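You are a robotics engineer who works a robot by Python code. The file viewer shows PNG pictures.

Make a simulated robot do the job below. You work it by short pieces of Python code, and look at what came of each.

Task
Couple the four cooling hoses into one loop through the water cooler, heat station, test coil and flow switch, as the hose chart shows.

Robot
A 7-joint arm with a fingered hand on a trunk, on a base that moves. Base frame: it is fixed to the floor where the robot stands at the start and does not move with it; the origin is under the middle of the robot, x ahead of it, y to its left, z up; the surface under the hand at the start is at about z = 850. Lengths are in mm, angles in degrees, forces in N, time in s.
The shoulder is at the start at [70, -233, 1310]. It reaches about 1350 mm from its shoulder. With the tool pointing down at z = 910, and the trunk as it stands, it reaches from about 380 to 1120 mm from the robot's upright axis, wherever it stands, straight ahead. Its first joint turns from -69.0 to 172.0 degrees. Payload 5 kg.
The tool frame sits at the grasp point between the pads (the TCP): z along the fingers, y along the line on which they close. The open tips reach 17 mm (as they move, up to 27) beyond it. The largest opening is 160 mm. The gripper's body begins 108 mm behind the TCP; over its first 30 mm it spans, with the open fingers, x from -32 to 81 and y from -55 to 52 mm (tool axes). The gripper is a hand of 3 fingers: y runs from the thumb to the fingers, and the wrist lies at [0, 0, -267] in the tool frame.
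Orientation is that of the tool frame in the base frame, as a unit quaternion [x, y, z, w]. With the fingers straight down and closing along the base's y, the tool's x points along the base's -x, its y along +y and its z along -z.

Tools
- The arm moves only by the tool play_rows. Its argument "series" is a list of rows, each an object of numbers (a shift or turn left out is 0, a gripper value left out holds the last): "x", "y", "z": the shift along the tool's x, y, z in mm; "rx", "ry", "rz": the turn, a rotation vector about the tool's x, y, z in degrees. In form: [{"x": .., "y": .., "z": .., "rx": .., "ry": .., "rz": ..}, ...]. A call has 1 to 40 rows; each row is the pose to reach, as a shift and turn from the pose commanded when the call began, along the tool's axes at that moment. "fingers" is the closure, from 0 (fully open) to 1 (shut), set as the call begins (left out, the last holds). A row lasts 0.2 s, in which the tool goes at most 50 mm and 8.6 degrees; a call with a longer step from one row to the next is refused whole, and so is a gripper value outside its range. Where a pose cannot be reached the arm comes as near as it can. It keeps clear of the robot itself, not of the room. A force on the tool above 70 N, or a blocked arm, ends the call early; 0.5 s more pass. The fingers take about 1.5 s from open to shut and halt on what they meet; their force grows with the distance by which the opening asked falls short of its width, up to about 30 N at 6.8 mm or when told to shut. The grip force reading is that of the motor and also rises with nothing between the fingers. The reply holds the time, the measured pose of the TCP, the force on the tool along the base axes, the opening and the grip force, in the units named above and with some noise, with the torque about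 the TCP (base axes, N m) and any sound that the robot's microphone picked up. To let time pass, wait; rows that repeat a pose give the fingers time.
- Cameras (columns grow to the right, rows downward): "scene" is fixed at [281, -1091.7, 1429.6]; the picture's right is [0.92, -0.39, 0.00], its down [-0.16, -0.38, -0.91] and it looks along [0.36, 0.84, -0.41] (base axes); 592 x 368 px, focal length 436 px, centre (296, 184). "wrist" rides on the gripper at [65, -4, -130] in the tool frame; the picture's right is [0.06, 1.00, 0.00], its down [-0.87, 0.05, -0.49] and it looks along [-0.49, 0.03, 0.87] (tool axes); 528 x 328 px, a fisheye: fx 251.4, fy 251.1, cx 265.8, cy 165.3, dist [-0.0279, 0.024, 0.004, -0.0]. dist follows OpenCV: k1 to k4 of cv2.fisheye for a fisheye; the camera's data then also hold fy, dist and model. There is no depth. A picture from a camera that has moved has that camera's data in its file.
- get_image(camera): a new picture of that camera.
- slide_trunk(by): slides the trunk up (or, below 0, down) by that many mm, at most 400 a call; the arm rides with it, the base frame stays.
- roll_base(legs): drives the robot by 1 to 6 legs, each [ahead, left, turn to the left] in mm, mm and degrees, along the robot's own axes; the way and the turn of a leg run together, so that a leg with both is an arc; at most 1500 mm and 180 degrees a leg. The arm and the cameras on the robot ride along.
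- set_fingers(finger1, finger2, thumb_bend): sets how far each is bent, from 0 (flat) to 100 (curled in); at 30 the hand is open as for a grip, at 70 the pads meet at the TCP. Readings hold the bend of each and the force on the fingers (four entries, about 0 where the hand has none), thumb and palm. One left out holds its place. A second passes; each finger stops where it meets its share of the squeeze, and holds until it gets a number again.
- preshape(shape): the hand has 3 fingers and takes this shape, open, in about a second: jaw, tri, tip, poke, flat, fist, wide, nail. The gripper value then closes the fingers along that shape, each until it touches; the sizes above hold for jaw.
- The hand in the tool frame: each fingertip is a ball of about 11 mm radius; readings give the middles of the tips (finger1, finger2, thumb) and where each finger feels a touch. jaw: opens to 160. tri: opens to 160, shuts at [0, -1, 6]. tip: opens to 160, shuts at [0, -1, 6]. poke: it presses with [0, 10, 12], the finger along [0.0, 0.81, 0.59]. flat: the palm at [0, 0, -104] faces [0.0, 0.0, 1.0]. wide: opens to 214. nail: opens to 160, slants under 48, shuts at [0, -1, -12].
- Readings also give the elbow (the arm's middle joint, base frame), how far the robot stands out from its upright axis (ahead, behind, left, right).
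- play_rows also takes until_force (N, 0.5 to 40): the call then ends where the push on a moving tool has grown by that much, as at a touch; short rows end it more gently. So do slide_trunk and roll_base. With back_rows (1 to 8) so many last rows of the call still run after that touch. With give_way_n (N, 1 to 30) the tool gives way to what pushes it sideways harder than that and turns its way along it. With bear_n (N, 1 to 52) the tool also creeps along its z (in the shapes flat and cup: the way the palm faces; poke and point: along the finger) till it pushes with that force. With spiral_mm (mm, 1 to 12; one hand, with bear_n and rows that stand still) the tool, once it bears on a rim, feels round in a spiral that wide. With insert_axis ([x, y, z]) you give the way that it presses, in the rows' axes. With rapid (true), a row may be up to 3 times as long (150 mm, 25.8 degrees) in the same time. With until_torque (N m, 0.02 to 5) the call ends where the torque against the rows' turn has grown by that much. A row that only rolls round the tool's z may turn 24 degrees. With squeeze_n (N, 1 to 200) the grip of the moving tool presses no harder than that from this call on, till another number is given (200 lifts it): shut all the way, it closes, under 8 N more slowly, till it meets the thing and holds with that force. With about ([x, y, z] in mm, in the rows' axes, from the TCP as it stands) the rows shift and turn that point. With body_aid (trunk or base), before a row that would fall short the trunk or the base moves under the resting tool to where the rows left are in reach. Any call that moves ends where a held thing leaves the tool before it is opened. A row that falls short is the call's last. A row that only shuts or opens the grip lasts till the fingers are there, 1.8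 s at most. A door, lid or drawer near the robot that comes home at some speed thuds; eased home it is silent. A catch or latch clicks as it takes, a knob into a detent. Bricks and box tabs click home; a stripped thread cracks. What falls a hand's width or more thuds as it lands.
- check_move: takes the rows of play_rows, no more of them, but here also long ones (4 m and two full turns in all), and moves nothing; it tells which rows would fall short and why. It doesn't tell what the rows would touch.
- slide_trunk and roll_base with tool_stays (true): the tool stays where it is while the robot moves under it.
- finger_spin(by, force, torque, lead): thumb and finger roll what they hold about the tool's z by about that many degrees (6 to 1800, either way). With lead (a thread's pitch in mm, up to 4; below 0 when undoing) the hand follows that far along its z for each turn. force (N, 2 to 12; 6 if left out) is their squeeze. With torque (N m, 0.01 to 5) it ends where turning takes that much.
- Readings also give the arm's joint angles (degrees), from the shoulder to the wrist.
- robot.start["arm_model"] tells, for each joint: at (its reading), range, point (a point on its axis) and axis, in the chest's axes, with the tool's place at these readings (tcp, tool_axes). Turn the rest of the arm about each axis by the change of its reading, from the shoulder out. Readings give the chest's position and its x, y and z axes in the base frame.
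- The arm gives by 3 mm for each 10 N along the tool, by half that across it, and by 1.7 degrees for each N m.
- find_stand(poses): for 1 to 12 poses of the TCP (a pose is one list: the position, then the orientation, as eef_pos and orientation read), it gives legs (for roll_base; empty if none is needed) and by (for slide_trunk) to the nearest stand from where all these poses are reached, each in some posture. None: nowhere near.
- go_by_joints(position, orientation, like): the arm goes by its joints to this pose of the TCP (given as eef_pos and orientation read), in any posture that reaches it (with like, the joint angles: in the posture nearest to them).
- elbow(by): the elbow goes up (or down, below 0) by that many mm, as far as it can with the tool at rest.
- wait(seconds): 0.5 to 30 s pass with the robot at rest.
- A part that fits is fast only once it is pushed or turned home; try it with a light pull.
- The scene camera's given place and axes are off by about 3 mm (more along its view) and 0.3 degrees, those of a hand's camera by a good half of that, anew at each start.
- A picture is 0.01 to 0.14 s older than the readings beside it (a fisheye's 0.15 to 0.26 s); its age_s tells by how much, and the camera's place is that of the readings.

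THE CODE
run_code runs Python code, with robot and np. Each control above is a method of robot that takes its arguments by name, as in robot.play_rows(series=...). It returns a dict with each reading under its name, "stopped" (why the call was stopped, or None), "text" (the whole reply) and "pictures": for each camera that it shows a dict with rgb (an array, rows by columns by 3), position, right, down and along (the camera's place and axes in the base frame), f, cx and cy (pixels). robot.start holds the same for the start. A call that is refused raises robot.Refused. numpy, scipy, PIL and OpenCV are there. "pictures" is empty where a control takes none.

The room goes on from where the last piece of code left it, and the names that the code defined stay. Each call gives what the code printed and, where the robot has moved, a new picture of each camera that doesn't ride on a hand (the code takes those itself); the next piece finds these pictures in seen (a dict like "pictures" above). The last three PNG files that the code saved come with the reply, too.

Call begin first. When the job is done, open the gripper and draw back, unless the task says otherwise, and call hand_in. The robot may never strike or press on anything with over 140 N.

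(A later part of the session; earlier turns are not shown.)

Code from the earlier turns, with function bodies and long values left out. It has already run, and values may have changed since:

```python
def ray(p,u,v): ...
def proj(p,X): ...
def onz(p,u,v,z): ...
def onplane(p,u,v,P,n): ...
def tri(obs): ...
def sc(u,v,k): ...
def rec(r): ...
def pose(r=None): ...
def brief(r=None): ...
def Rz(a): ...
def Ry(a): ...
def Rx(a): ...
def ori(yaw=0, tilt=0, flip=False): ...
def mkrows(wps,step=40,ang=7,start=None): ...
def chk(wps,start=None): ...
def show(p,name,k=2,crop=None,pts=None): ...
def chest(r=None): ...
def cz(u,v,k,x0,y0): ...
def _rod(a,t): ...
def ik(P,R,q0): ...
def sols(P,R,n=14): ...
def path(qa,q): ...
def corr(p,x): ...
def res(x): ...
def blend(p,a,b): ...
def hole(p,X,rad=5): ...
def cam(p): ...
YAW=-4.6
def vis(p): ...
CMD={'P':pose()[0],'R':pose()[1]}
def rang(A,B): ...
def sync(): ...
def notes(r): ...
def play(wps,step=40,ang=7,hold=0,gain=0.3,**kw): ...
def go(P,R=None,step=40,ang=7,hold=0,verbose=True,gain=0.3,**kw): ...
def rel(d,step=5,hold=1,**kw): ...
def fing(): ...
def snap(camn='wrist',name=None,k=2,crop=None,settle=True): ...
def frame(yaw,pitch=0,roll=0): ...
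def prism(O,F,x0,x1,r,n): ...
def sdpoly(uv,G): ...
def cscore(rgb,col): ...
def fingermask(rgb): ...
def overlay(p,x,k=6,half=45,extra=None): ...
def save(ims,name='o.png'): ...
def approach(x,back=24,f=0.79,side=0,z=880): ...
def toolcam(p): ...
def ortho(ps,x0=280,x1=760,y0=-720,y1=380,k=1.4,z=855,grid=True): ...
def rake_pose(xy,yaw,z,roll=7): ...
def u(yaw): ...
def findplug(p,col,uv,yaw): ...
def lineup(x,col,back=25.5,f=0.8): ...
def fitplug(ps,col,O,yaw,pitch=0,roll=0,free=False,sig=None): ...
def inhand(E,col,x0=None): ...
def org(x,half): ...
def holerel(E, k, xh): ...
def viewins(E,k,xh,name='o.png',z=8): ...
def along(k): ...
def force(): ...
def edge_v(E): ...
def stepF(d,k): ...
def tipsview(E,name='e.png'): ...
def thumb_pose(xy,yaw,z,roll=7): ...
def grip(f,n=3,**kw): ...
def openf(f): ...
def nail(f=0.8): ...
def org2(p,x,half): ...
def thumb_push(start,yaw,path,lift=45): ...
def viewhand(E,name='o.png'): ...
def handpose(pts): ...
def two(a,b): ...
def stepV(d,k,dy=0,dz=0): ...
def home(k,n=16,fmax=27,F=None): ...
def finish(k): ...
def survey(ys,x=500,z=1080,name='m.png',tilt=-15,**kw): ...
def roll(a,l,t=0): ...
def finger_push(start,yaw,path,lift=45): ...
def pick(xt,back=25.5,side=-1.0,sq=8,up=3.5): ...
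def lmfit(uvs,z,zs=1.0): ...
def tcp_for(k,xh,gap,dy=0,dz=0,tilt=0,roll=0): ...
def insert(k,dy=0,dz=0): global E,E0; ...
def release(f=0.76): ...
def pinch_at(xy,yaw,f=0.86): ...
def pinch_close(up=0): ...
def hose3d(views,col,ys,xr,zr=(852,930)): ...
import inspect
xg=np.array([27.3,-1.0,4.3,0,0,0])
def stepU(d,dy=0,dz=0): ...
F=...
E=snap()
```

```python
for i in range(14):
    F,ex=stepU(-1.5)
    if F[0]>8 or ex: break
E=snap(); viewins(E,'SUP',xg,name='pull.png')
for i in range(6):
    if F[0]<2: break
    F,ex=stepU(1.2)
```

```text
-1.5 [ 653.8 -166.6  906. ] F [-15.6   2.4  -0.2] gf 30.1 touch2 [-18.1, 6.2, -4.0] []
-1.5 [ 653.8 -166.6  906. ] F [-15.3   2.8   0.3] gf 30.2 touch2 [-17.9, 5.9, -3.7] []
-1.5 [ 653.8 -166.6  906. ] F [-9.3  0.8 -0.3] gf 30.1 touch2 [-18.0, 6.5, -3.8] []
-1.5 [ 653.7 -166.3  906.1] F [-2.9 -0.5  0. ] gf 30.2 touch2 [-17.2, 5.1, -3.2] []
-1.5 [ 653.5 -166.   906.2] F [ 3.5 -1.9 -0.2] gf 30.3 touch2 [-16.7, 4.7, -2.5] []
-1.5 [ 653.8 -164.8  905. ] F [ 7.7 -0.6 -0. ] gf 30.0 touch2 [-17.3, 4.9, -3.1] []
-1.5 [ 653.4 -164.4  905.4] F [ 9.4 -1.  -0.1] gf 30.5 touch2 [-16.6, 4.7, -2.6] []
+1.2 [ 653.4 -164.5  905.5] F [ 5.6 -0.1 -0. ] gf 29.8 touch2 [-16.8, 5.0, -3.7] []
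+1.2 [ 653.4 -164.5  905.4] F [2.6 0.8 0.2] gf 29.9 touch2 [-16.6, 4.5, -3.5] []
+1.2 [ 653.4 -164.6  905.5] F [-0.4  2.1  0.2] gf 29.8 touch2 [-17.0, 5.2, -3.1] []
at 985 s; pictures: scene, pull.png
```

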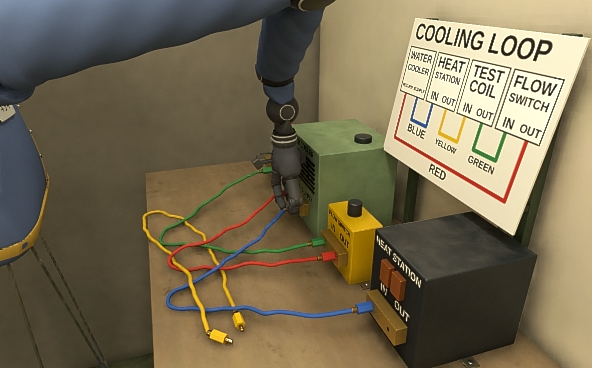

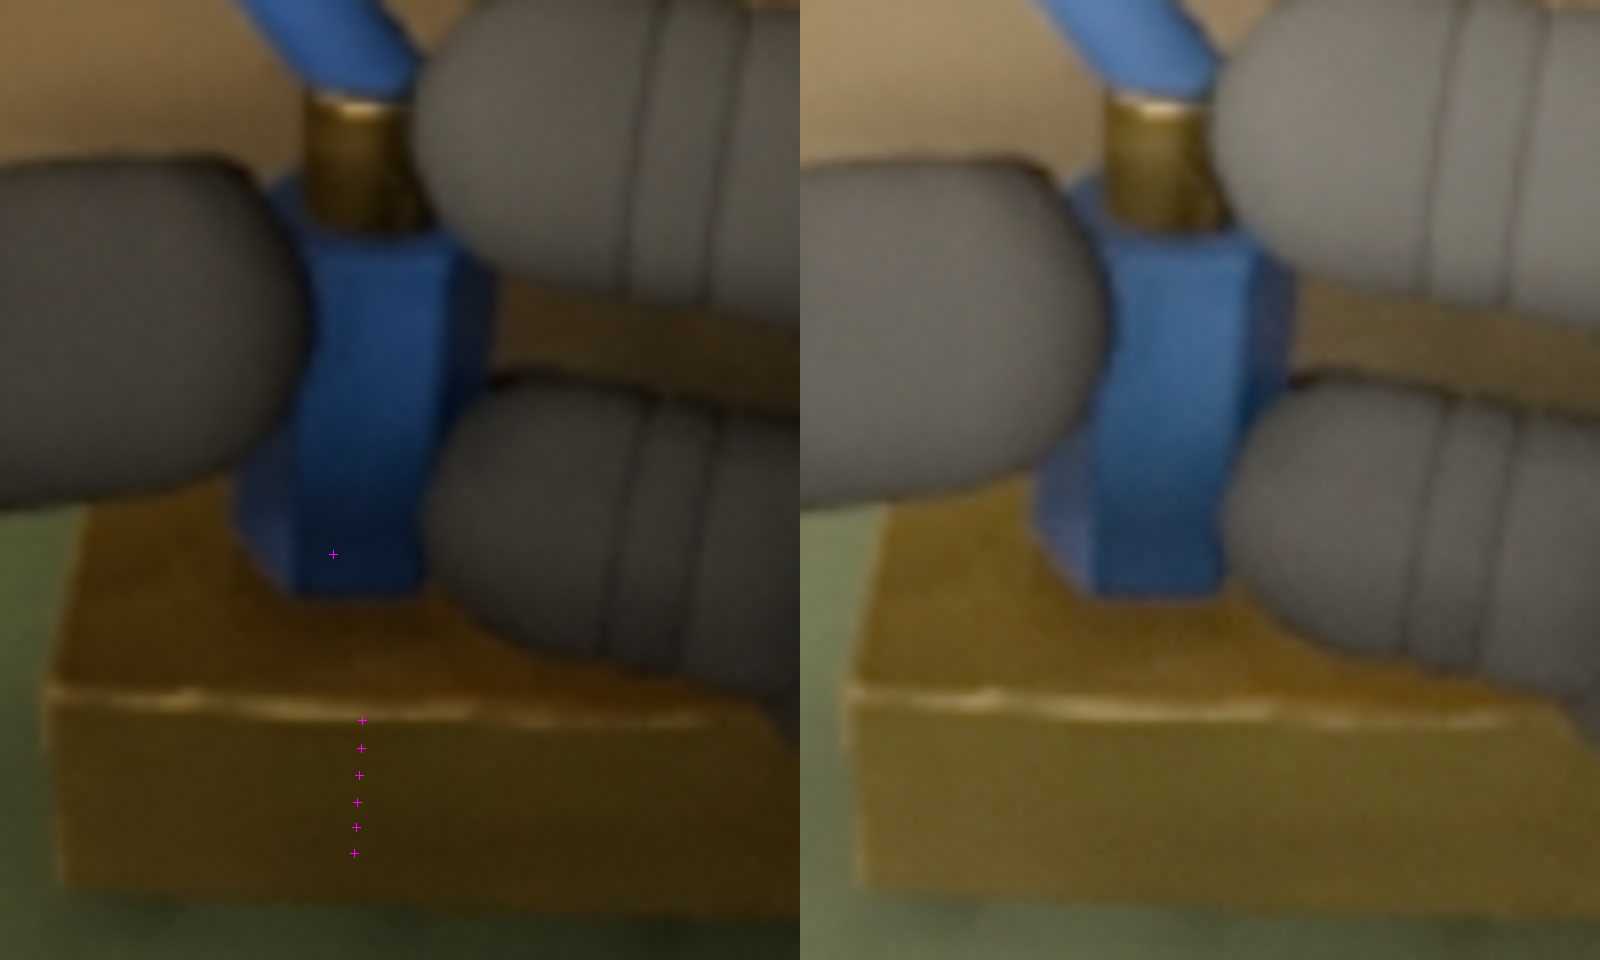

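```python
openf(0.87); fing()
rel(-3*u(YAW),step=2,hold=1)
openf(0.78); fing()
rel(-5*u(YAW)+np.array([0,0,0]),step=3,hold=1)
rel(-10*u(YAW)+np.array([0,0,40]),step=8,hold=1,until_force=6)
E=snap(); show(E,'w.png',2)
go(np.array([560,-165,1080.]),ori(0,0),step=30)
```

```text
w 21.0 gf 0.0 tips [[15.0, 21.1, -11.1], [-14.9, 20.6, -10.7], [-0.1, -23.3, -12.8]] ff [0.0, 1.5, 0.1, 0.0, 0.0, 0.0] touch [None, [-25.5, 46.1, -18.9], None] F [-0.8, 0.2, -0.8]
t 988.8 pos [650.5, -164.8, 906.3] F [-0.2, -0.2, 0.1] M [-0.02, 0.01, 0.0] w 20.9 gf 0.1 J [108.4, 19.6, -121.5, 109.1, -61.1, 5.1, 91.7] stop None
w 33.2 gf 0.0 tips [[14.3, 28.1, -11.3], [-14.7, 27.0, -11.8], [0.3, -30.4, -12.9]] ff [0.1, 0.0, 0.0, 0.0, 0.0, 0.0] touch None F [-0.4, -0.1, 0.4]
t 991.3 pos [648.1, -165.2, 906.3] F [0.1, 0.3, -0.1] M [-0.02, -0.01, 0.04] w 33.2 gf 0.1 J [108.4, 19.7, -121.4, 109.7, -61.1, 4.8, 92.2] stop None
t 993.4 pos [636.0, -164.0, 949.2] F [0.0, 0.3, 0.4] M [-0.03, -0.03, 0.0] w 33.2 gf 0.0 J [111.7, 20.5, -119.9, 112.1, -62.6, 7.4, 93.8] stop None
t 995.5 pos [560.7, -163.4, 1079.6] F [0.5, 0.3, 0.4] M [-0.01, 0.0, -0.04] w 33.2 gf 0.0 J [121.5, 23.8, -112.8, 120.8, -67.4, 19.5, 95.4] stop None
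at 995 s; pictures: scene, w.png
```

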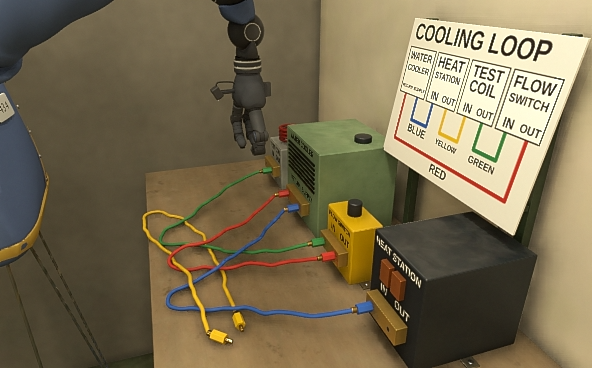

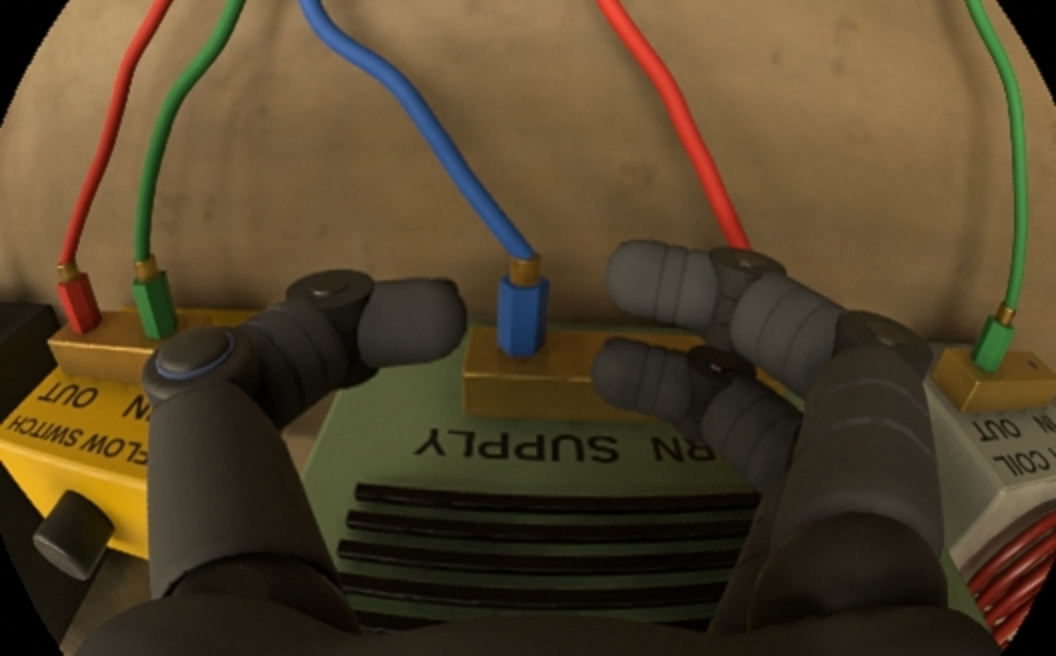

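```python
r=robot.preshape(shape='jaw'); sync()
views=survey([100,-50,-200,-350,-500],x=480,z=1080,x0=220,y0=-700,y1=300)
```

```text
at 1008 s; pictures: scene, m.png
```

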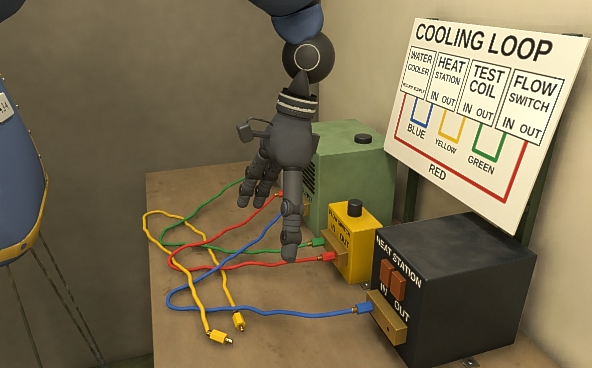

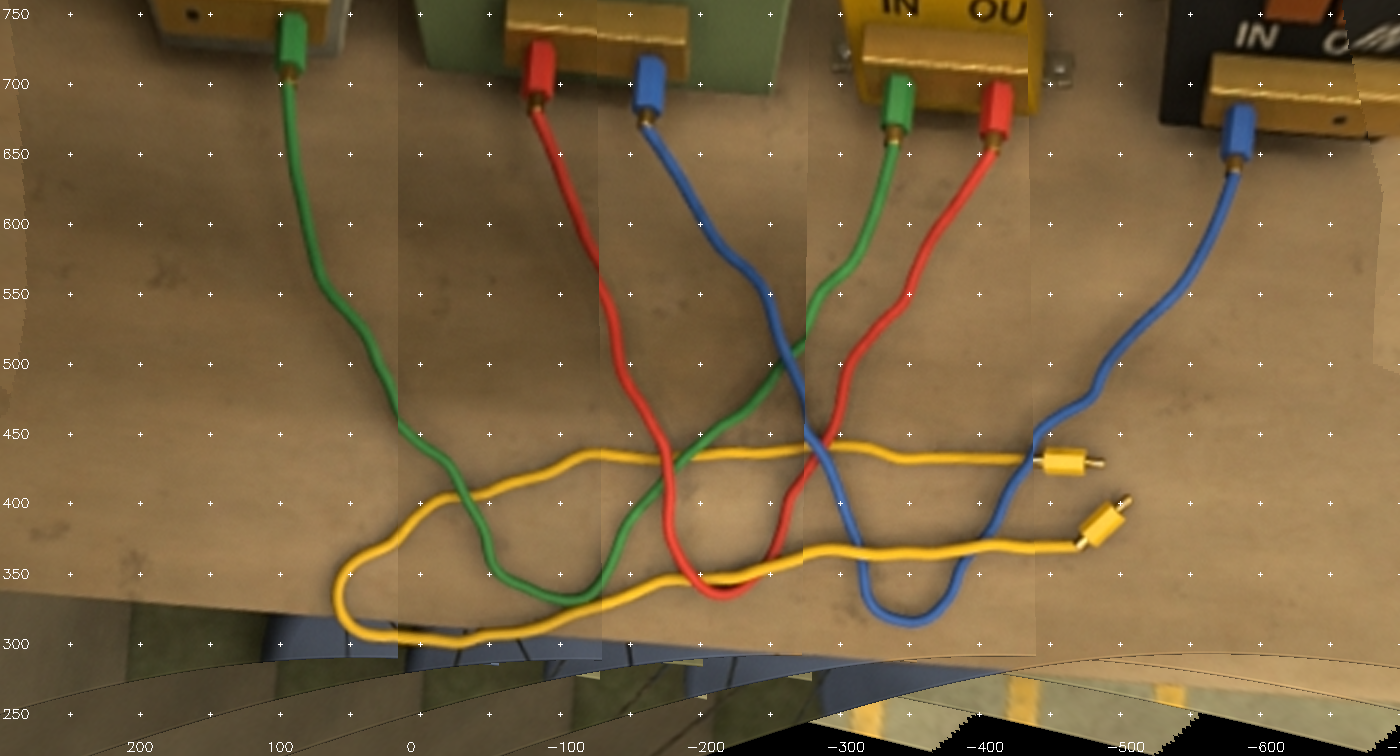

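```python
import dis
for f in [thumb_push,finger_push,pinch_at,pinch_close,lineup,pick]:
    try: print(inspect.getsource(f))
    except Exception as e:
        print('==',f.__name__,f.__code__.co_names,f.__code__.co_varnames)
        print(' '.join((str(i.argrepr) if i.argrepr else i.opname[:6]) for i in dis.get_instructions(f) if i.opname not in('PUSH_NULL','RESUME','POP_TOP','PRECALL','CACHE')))
```

```text
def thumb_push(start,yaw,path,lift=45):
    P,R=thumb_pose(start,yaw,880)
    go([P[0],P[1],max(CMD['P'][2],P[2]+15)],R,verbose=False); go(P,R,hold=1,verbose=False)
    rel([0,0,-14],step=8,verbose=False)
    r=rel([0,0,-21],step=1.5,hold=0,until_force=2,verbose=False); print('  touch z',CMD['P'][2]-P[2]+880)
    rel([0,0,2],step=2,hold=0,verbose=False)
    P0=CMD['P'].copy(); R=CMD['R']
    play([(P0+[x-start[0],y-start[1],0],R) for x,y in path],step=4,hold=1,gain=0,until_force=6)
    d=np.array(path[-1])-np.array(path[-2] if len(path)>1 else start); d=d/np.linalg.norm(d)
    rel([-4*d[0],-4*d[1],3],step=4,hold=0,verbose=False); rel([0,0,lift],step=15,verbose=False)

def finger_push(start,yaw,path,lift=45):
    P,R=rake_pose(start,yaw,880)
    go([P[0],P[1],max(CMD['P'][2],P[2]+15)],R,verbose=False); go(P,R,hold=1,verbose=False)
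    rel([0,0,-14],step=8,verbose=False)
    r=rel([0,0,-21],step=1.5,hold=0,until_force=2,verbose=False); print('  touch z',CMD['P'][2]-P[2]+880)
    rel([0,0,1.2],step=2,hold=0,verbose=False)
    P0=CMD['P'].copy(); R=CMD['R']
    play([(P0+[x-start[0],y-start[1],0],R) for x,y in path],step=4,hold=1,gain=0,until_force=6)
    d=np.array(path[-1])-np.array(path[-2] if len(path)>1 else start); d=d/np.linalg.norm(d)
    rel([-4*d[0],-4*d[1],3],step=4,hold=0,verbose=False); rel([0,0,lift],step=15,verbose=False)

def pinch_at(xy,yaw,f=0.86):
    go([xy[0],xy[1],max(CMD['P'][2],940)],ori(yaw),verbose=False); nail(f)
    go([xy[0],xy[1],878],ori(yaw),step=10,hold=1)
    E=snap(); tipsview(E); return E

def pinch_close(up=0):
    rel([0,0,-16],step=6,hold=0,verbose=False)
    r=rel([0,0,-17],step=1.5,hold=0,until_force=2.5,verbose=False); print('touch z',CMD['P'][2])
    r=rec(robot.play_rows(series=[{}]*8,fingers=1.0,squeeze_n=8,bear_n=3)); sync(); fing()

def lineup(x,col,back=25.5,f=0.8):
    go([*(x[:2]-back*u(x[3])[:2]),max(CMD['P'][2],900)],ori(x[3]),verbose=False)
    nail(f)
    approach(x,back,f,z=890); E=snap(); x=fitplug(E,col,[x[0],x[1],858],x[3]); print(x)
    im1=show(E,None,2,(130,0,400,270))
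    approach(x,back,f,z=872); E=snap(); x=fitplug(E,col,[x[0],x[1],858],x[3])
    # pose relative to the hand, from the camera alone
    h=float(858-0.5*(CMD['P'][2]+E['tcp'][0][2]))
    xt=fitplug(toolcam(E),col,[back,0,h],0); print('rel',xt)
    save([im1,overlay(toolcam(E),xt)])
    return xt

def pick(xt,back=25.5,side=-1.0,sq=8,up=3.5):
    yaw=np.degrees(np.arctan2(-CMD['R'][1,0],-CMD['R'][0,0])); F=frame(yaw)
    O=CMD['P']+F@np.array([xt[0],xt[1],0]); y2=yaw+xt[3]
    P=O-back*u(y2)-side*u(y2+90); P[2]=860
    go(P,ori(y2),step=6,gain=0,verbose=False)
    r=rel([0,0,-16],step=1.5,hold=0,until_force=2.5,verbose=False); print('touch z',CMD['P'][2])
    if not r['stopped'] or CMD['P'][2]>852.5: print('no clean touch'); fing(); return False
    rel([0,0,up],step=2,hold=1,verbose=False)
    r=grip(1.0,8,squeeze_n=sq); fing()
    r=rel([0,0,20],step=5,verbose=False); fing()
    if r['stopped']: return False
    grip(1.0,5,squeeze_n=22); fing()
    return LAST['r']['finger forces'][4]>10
at 1008 s; pictures: none, as the robot has not moved
```

```python
print(chk([([482,-482,960],ori(-45)),([482,-482,850],ori(-45)),([490,-400,865],ori(-45))]))
E=pinch_at((484,-483),-45)
```

```text
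every row is in reach
fingertips at the last pose, as now bent (base frame): [[545.0, -323.0, 859.0], [566.0, -344.0, 859.0], [425.0, -462.0, 861.0]]
t 1018.9 pos [486.3, -481.5, 879.7] F [-0.2, -0.1, 0.1] M [-0.02, 0.0, 0.01] w 21.4 gf 0.0 J [109.8, 58.9, -127.0, 130.3, -68.4, -5.1, 112.1] stop None
[[ 489.83 -455.47  889.62]
 [ 511.13 -477.88  889.73]
 [ 468.28 -499.53  891.79]]
at 1019 s; pictures: scene, e.png
```

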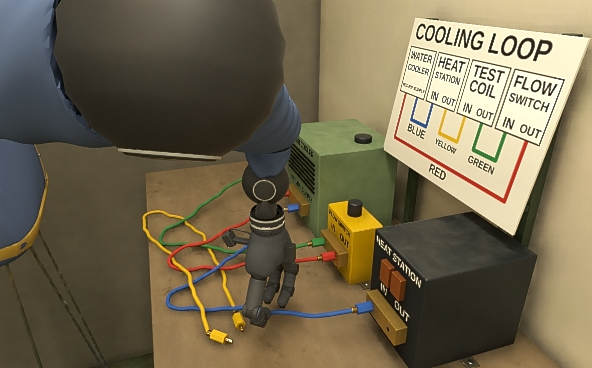

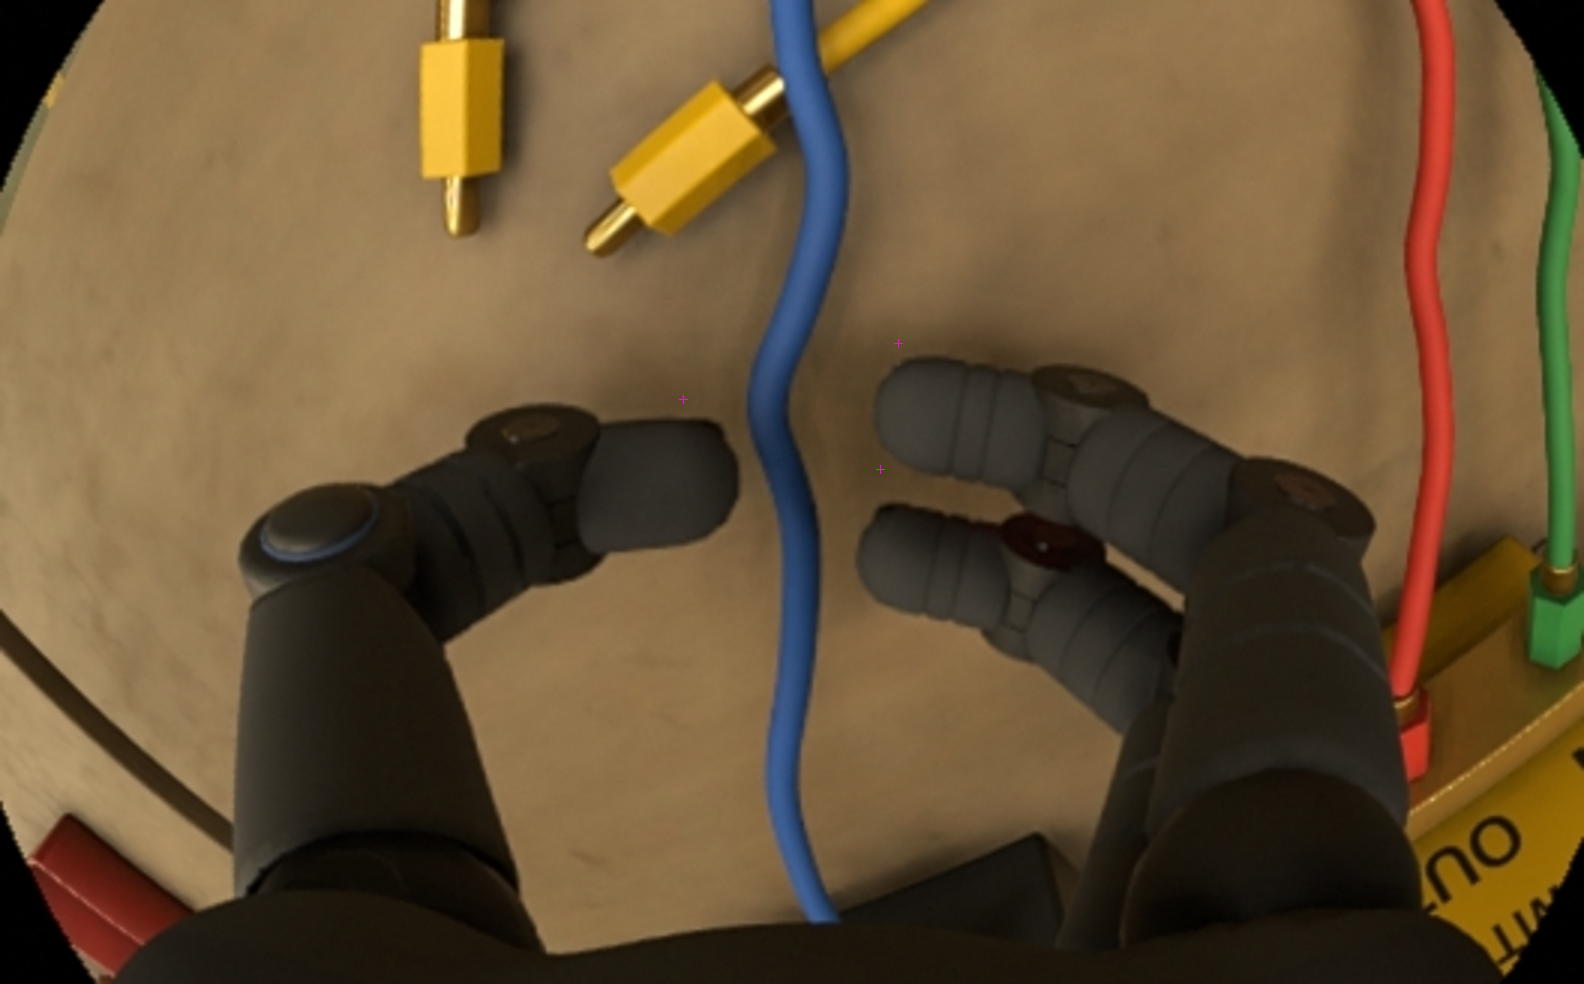

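```python
pinch_close()
rel([0,0,14],step=4,hold=0)
r=play([([505,-452,866],ori(-48)),([535,-428,864],ori(-50))],step=8,hold=1,gain=0,until_force=4); brief()
E=snap(); show(E,'w.png',2)
```

```text
NOTE ["stopped in row 12: the force on the tool changed by as much as was asked; the commanded pose now lies on the row's line, as far along as the tool got"]
touch z 848.1
w 0.0 gf 8.1 tips [[14.4, 3.5, -12.9], [-15.6, 4.5, -13.0], [-0.3, -8.7, -15.3]] ff [0.0, 0.0, 0.1, 0.1, 4.3, 0.0] touch [None, None, [0.4, -3.9, -9.6]] F [-0.5, 0.6, 4.2]
t 1027.4 pos [487.8, -484.0, 859.6] F [-0.9, -0.5, 0.1] M [0.0, 0.03, 0.02] w 0.0 gf 8.3 J [104.6, 59.9, -123.5, 129.2, -69.1, -7.7, 110.7] stop None
t 1030.9 pos [537.1, -426.7, 862.1] F [-0.3, -1.4, 0.0] M [0.01, -0.03, 0.01] w 0.0 gf 8.1 J [102.1, 51.4, -120.4, 124.1, -68.6, -5.4, 119.3] stop None
at 1031 s; pictures: scene, w.png
```

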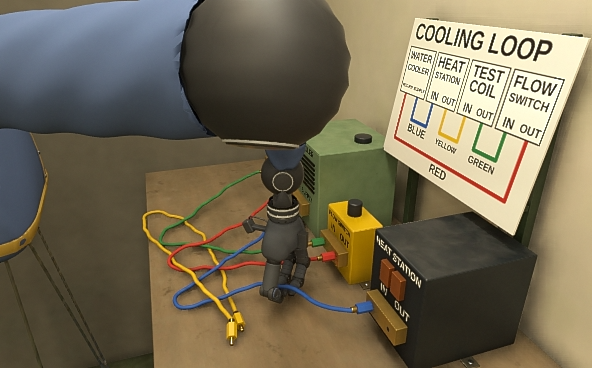

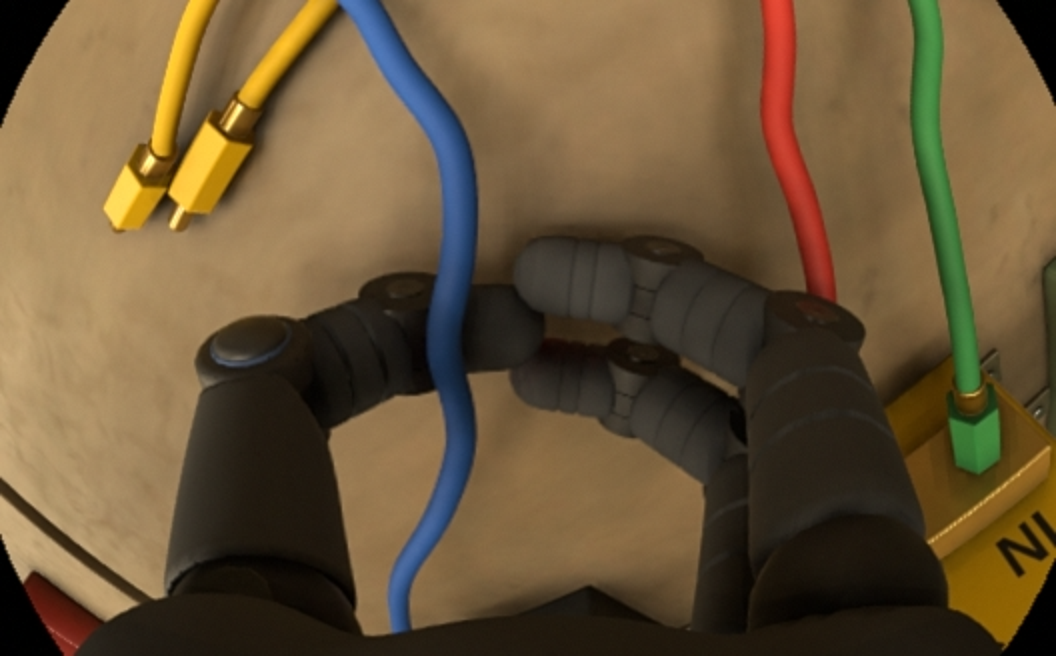

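```python
rel([0,0,-6],step=3,hold=0,until_force=3)
rel([0,0,4],step=3,hold=0,verbose=False)
openf(0.7); E1=snap()
rel([0,0,10],step=4,hold=0,verbose=False)
openf(0.5); fing(); E2=snap()
save([show(E1,None,1.5),show(E2,None,1.5)],'w.png')
```

```text
t 1032.2 pos [536.2, -429.4, 855.9] F [-1.2, -0.5, 0.3] M [0.02, -0.03, 0.0] w 0.0 gf 7.7 J [101.6, 51.6, -120.5, 123.8, -68.3, -5.9, 118.9] stop None
w 79.5 gf 0.0 tips [[15.2, 49.8, 6.2], [-14.7, 51.8, 6.2], [0.2, -51.0, 5.0]] ff [0.0, 0.1, 0.0, 0.1, 0.1, 0.0] touch None F [-0.3, -0.4, 0.7]
Traceback (most recent call last):
  File "code130", line 6, in <module>
    save([show(E1,None,1.5),show(E2,None,1.5)],'w.png')
          ~~~~^^^^^^^^^^^^^
  File "code3", line 56, in show
    im=np.array(Image.fromarray(im).resize((im.shape[1]*k,im.shape[0]*k),Image.BICUBIC))
                ~~~~~~~~~~~~~~~~~~~~~~~~~~^^^^^^^^^^^^^^^^^^^^^^^^^^^^^^^^^^^^^^^^^^^^^
TypeError: 'float' object cannot be interpreted as an integer
at 1039 s; pictures: scene
```

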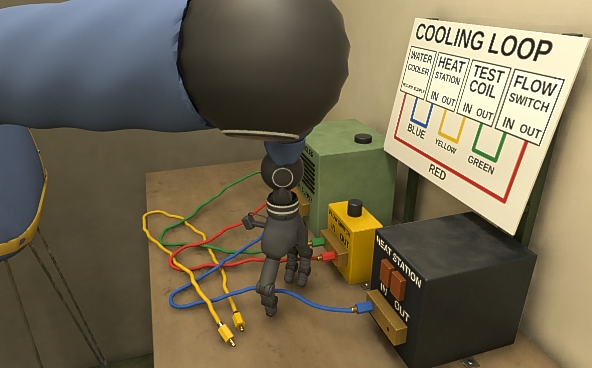

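```python
rel([0,0,60],step=15,until_force=4)
go([480,-450,1050],ori(0,-15),verbose=False)
rec(robot.preshape(shape='jaw')); sync()
views=survey([-470,-320],x=480,z=1050,x0=250,x1=700,y0=-700,y1=-150,k=2)
```

```text
t 1041.9 pos [536.9, -426.5, 930.7] F [-0.2, -1.2, -1.6] M [0.05, -0.09, 0.04] w 80.2 gf 0.1 J [107.4, 52.4, -118.2, 126.2, -72.5, 0.1, 120.9] stop None
at 1048 s; pictures: scene, m.png
```

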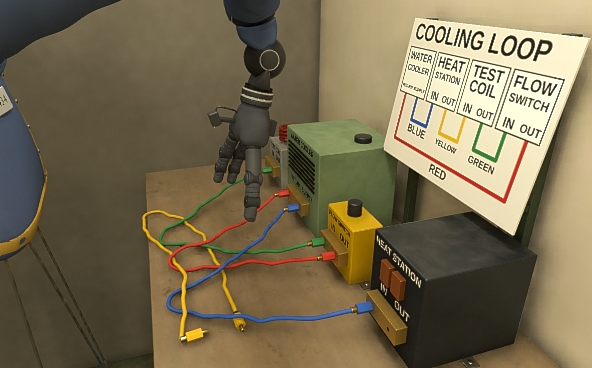

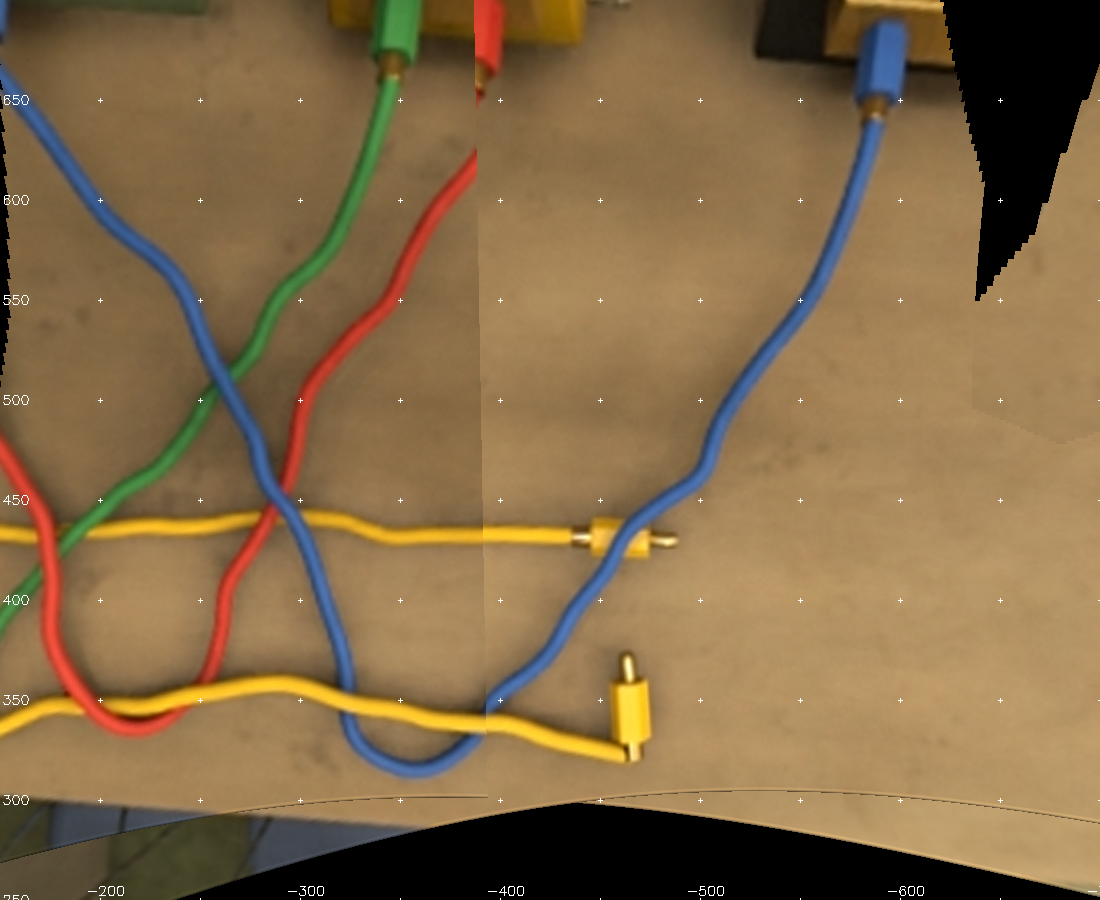

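```python
print(chk([([433,-388,960],ori(-90)),([433,-388,850],ori(-90)),([505,-378,856],ori(-90)),([500,-385,930],ori(-85)),([410,-560,930],ori(-80)),([410,-560,850],ori(-80))]))
E=pinch_at((432,-388),-90)
```

```text
would fall short: row 4 (row 4: joint 7 at its end (1 is at the shoulder); short by 3.0 mm and 2.0 degrees; another posture of the arm reaches the last pose; with body_aid the robot looks for a place from which the rows are in reach)
fingertips at the last pose, as now bent (base frame): [[500.0, -526.0, 840.0], [505.0, -556.0, 840.0], [322.0, -573.0, 842.0]]
  NOTE ['out of reach, approached as far as the arm can: row 13 (row 13: joint 4, 5, 7 at its end (1 is at the shoulder); short by 3.0 mm and 4.0 degrees)']
t 1060.3 pos [430.1, -388.9, 876.9] F [0.2, -0.6, 0.1] M [0.05, -0.01, 0.0] w 22.8 gf 0.2 J [89.3, 53.4, -104.3, 137.5, -80.7, -11.3, 172.9] stop None
[[ 453.13 -373.23  889.42]
 [ 453.76 -403.43  889.46]
 [ 407.55 -388.48  890.3 ]]
at 1061 s; pictures: scene, e.png
```

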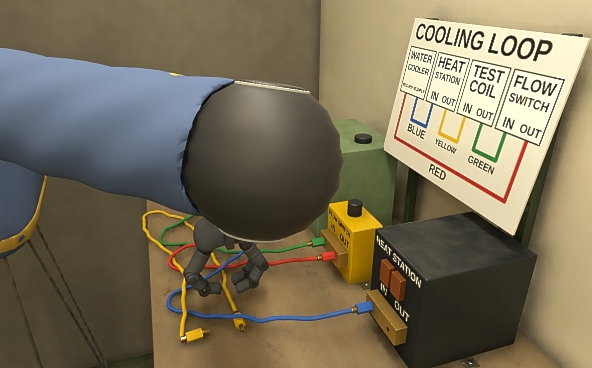

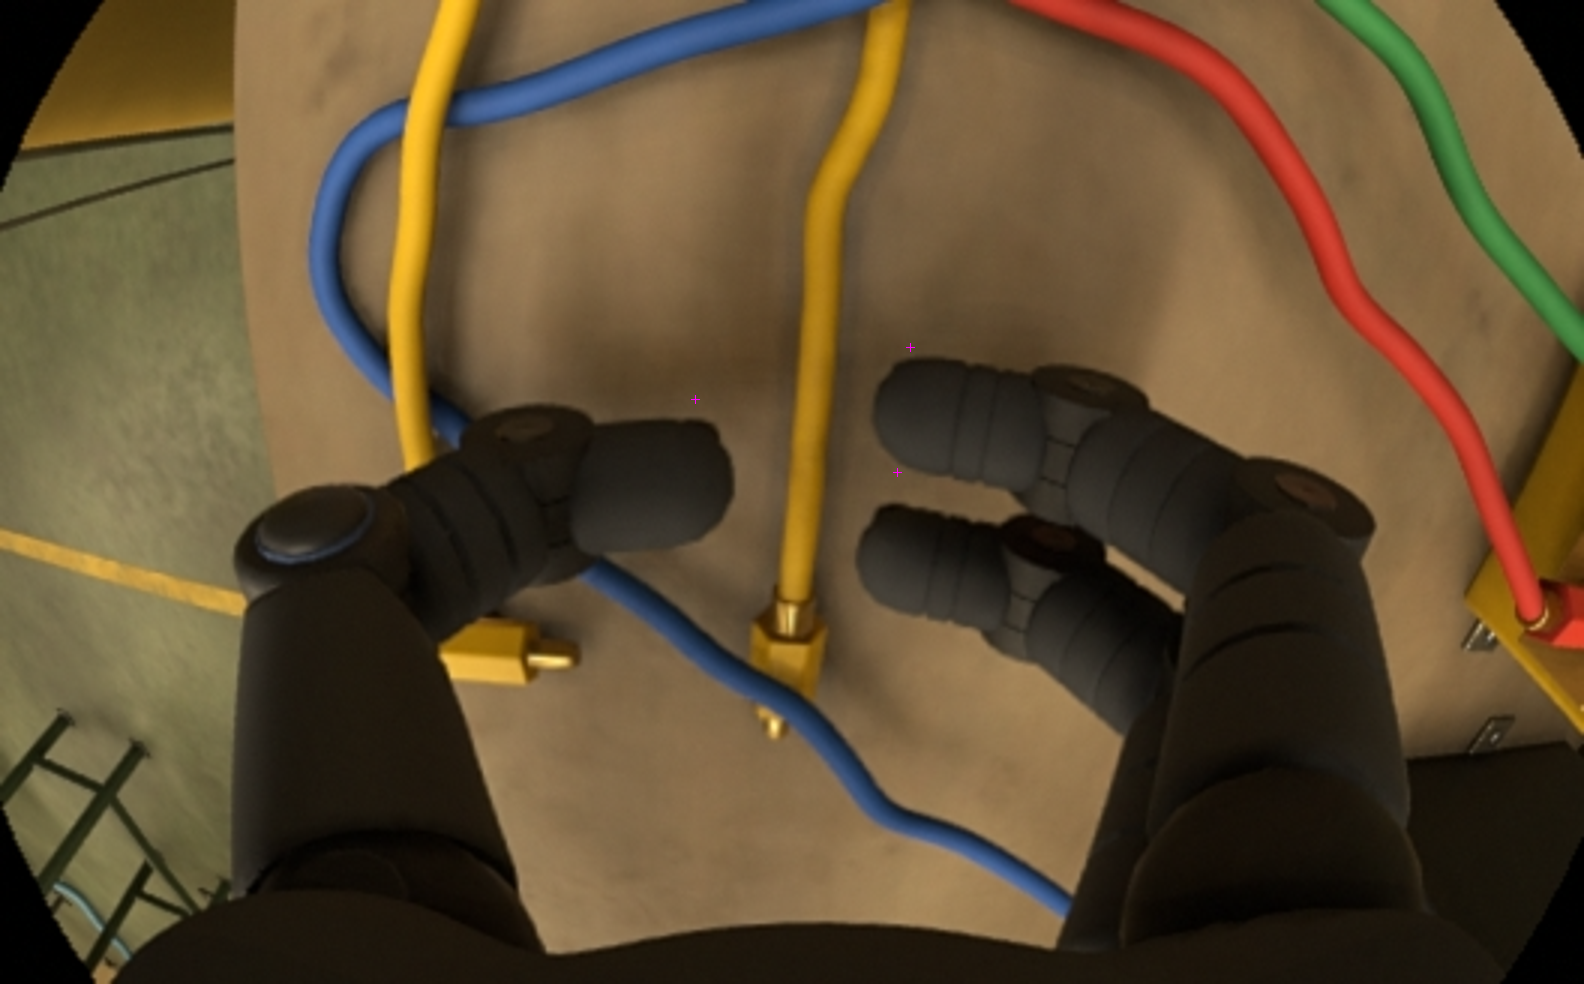

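```python
go([470,-388,980],ori(-60))
roll(-100,60)
print(chk([([433,-388,960],ori(-90)),([433,-388,850],ori(-90)),([505,-378,856],ori(-90)),([500,-385,930],ori(-85)),([410,-560,930],ori(-80)),([410,-560,850],ori(-80))]))
brief()
```

```text
t 1062.2 pos [470.9, -388.3, 981.8] F [-0.8, 0.2, 0.4] M [-0.02, 0.02, -0.04] w 22.8 gf 0.0 J [114.1, 50.2, -119.2, 136.9, -72.4, 2.7, 142.8] stop None
[-160.9, -66.8, -0.1] [371.5, -325.4, 981.1] []
every row is in reach
fingertips at the last pose, as now bent (base frame): [[429.0, -543.0, 863.0], [434.0, -572.0, 863.0], [386.0, -565.0, 864.0]]
t 1064.0 pos [371.5, -325.4, 981.1] F [0.1, 0.5, -0.2] M [0.01, 0.03, -0.03] w 22.8 gf 0.1 J [114.1, 50.2, -119.1, 136.9, -72.5, 2.7, 142.9] stop None
at 1064 s; pictures: scene
```

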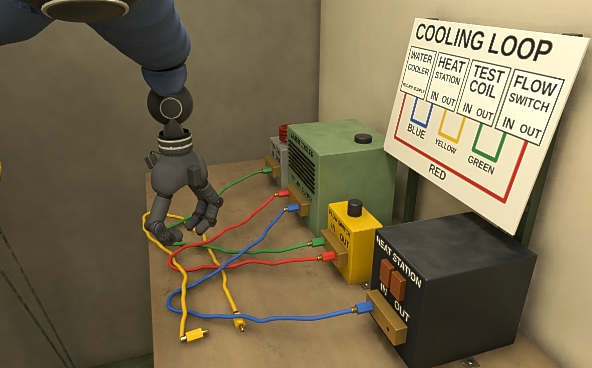

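```python
E=pinch_at((432,-390),-90)
```

```text
t 1068.7 pos [431.2, -391.3, 877.9] F [-0.9, -0.8, 0.3] M [0.01, -0.02, -0.01] w 22.8 gf 0.0 J [104.2, 54.1, -123.0, 124.5, -67.7, -5.3, 156.9] stop None
[[ 453.45 -375.4   889.79]
 [ 454.05 -405.6   889.77]
 [ 407.85 -390.6   890.56]]
at 1069 s; pictures: scene, e.png
```

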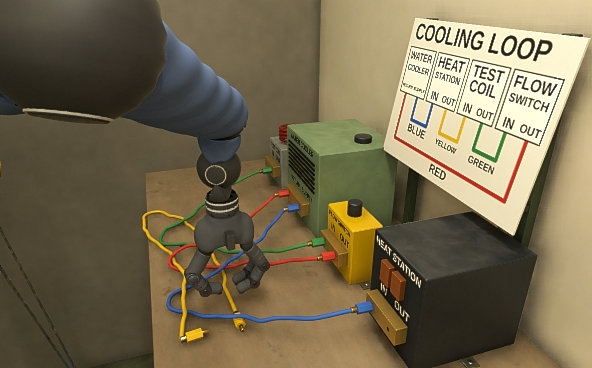

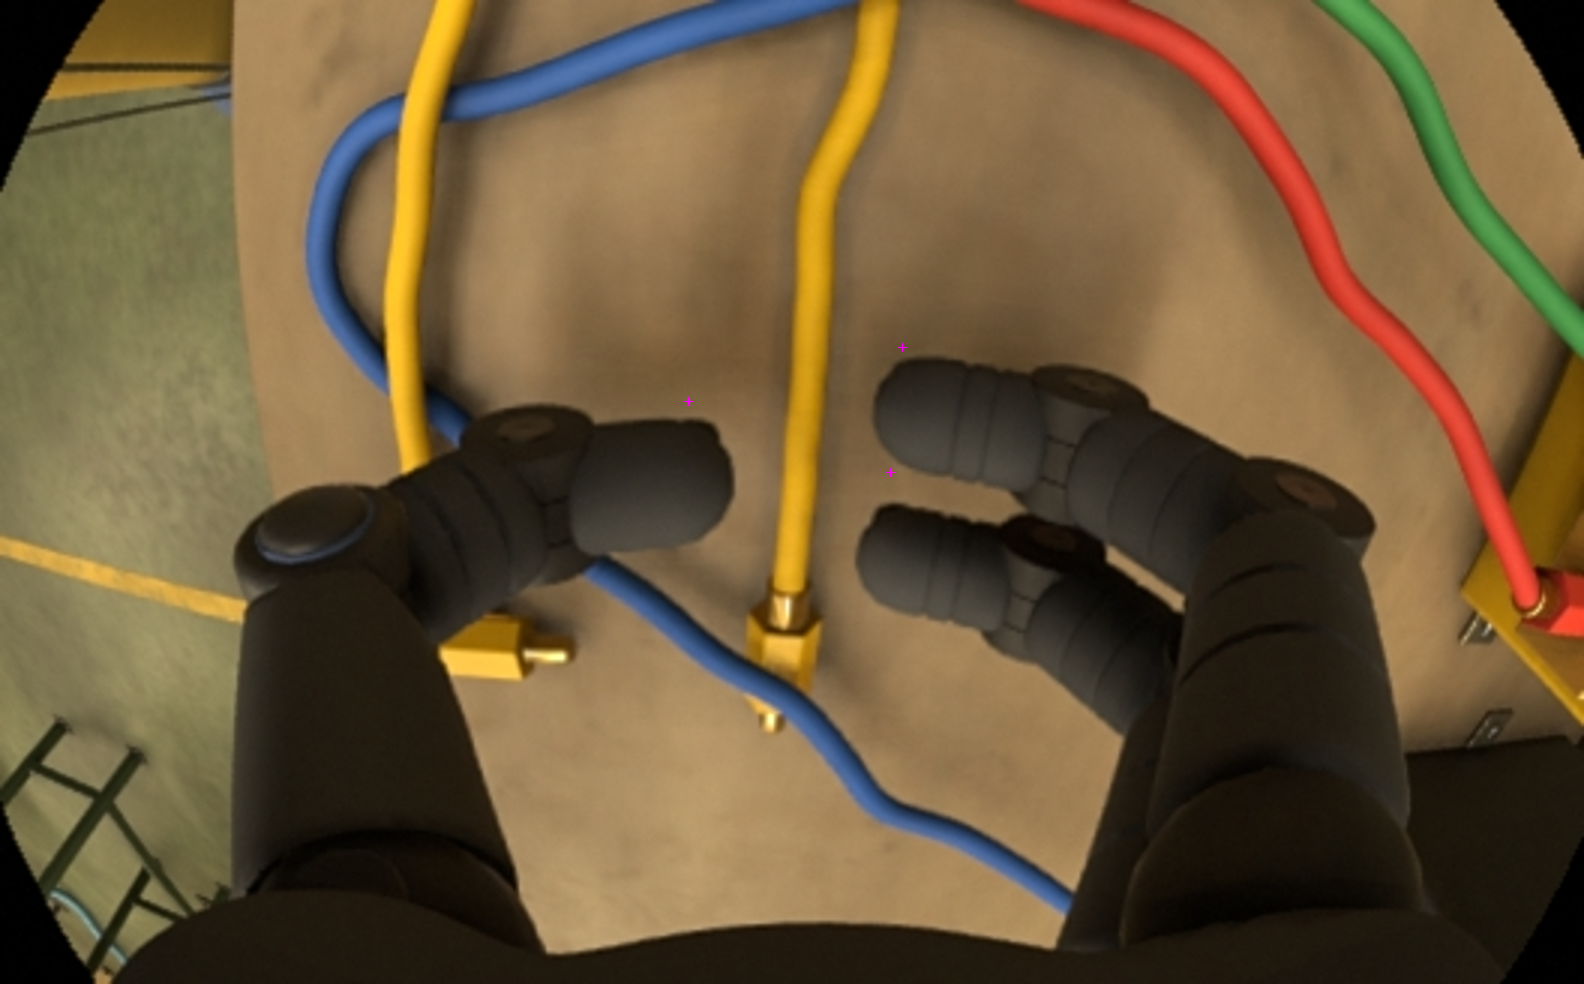

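```python
rel([0,0,-16],step=6,hold=0,verbose=False)
r=rel([0,0,-17],step=1.5,hold=0,until_force=2.5,verbose=False); print('touch z',CMD['P'][2])
rel([0,0,2.0],step=2,hold=1,verbose=False)
grip(1.0,8,squeeze_n=8); fing()
rel([0,0,5],step=3,hold=1); fing()
E=snap(); show(E,'w.png',3)
```

```text
NOTE ["stopped in row 12: the force on the tool changed by as much as was asked; the commanded pose now lies on the row's line, as far along as the tool got"]
touch z 848.3
w 0.0 gf 8.4 tips [[15.1, 9.2, -11.3], [-14.9, 7.8, -10.9], [0.0, -14.8, -13.1]] ff [0.1, 0.0, 0.0, 0.0, 0.0, 0.0] touch None F [1.8, 0.5, 0.6]
t 1077.2 pos [432.1, -390.9, 854.5] F [0.1, 0.2, -0.5] M [0.01, -0.03, 0.0] w 0.0 gf 7.4 J [101.5, 53.9, -122.9, 123.4, -66.5, -7.2, 155.8] stop None
w 0.0 gf 7.4 tips [[15.1, 9.2, -11.3], [-14.9, 7.8, -10.9], [0.0, -14.8, -13.1]] ff [0.0, 0.1, 0.0, 0.1, 0.0, 0.0] touch None F [0.1, 0.2, -0.5]
at 1078 s; pictures: scene, w.png
```

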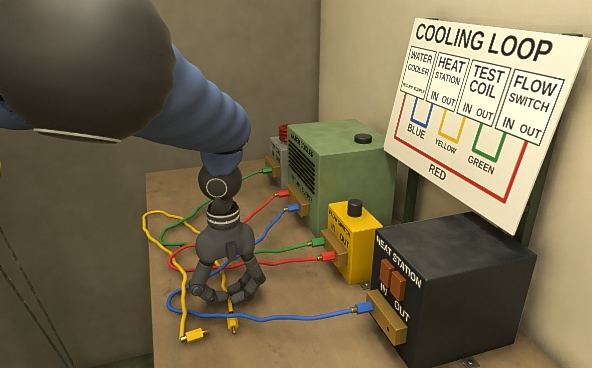

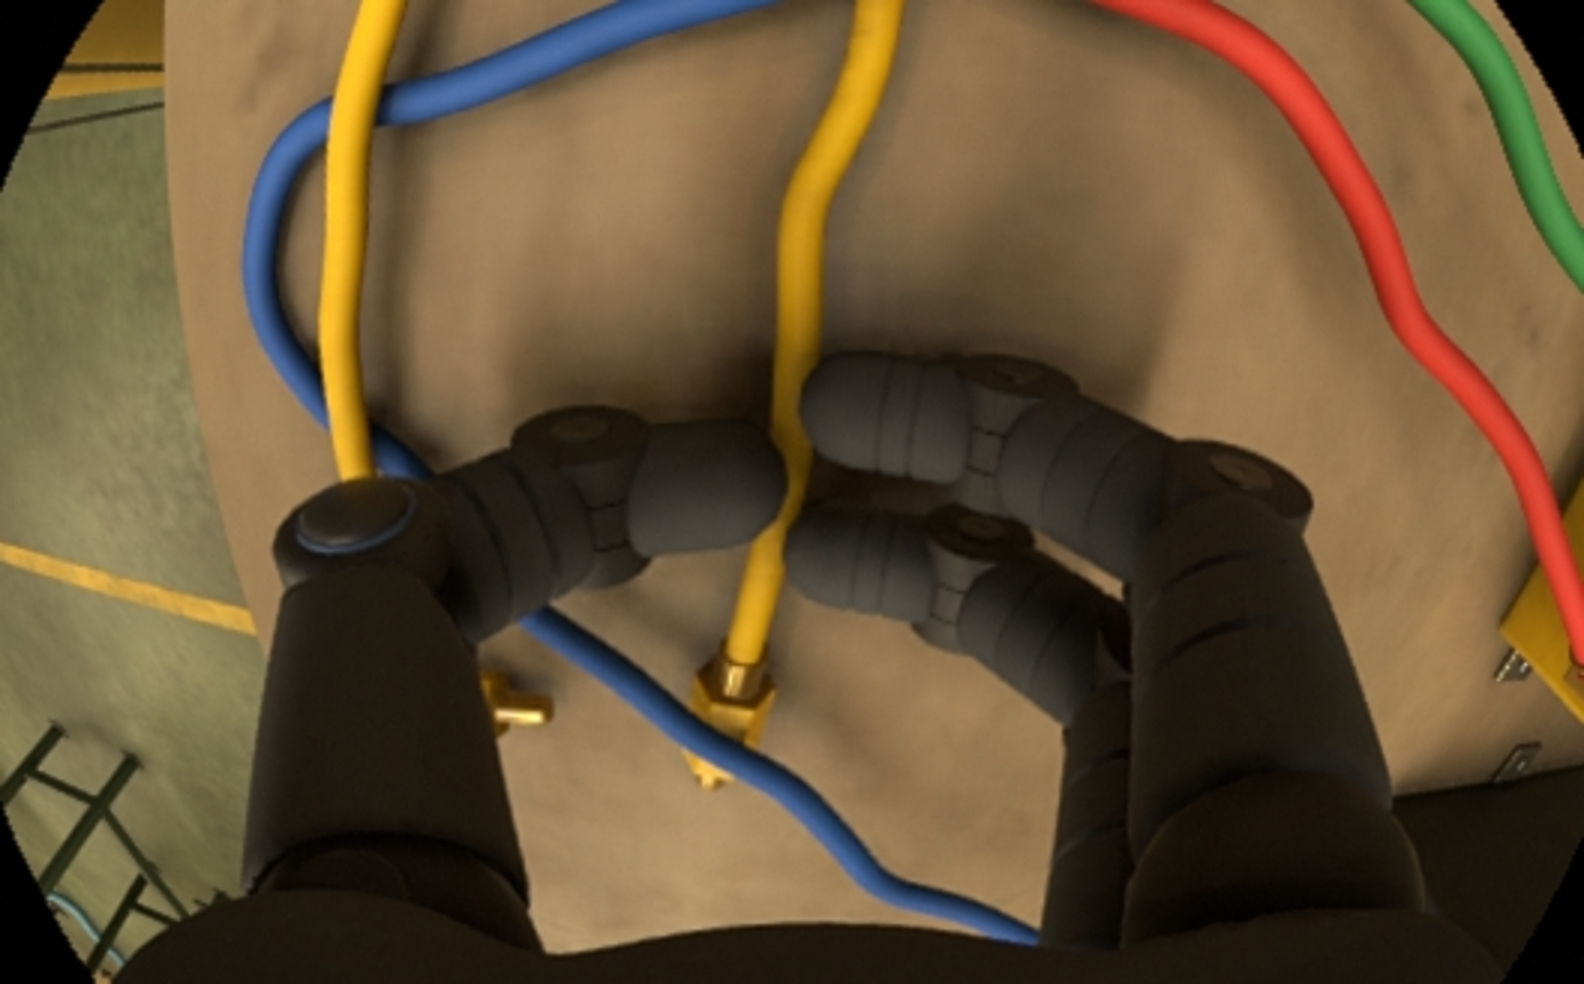

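```python
r=play([([445,-360,855],ori(-85)),([472,-355,858],ori(-76))],step=5,hold=1,gain=0,until_force=4); brief()
E=snap(); show(E,'w.png',3)
```

```text
t 1080.7 pos [471.0, -355.2, 856.7] F [-0.5, -1.2, 0.2] M [-0.05, -0.03, -0.02] w 0.0 gf 7.9 J [101.1, 47.9, -121.9, 118.9, -66.4, -4.7, 143.7] stop None
at 1081 s; pictures: scene, w.png
```

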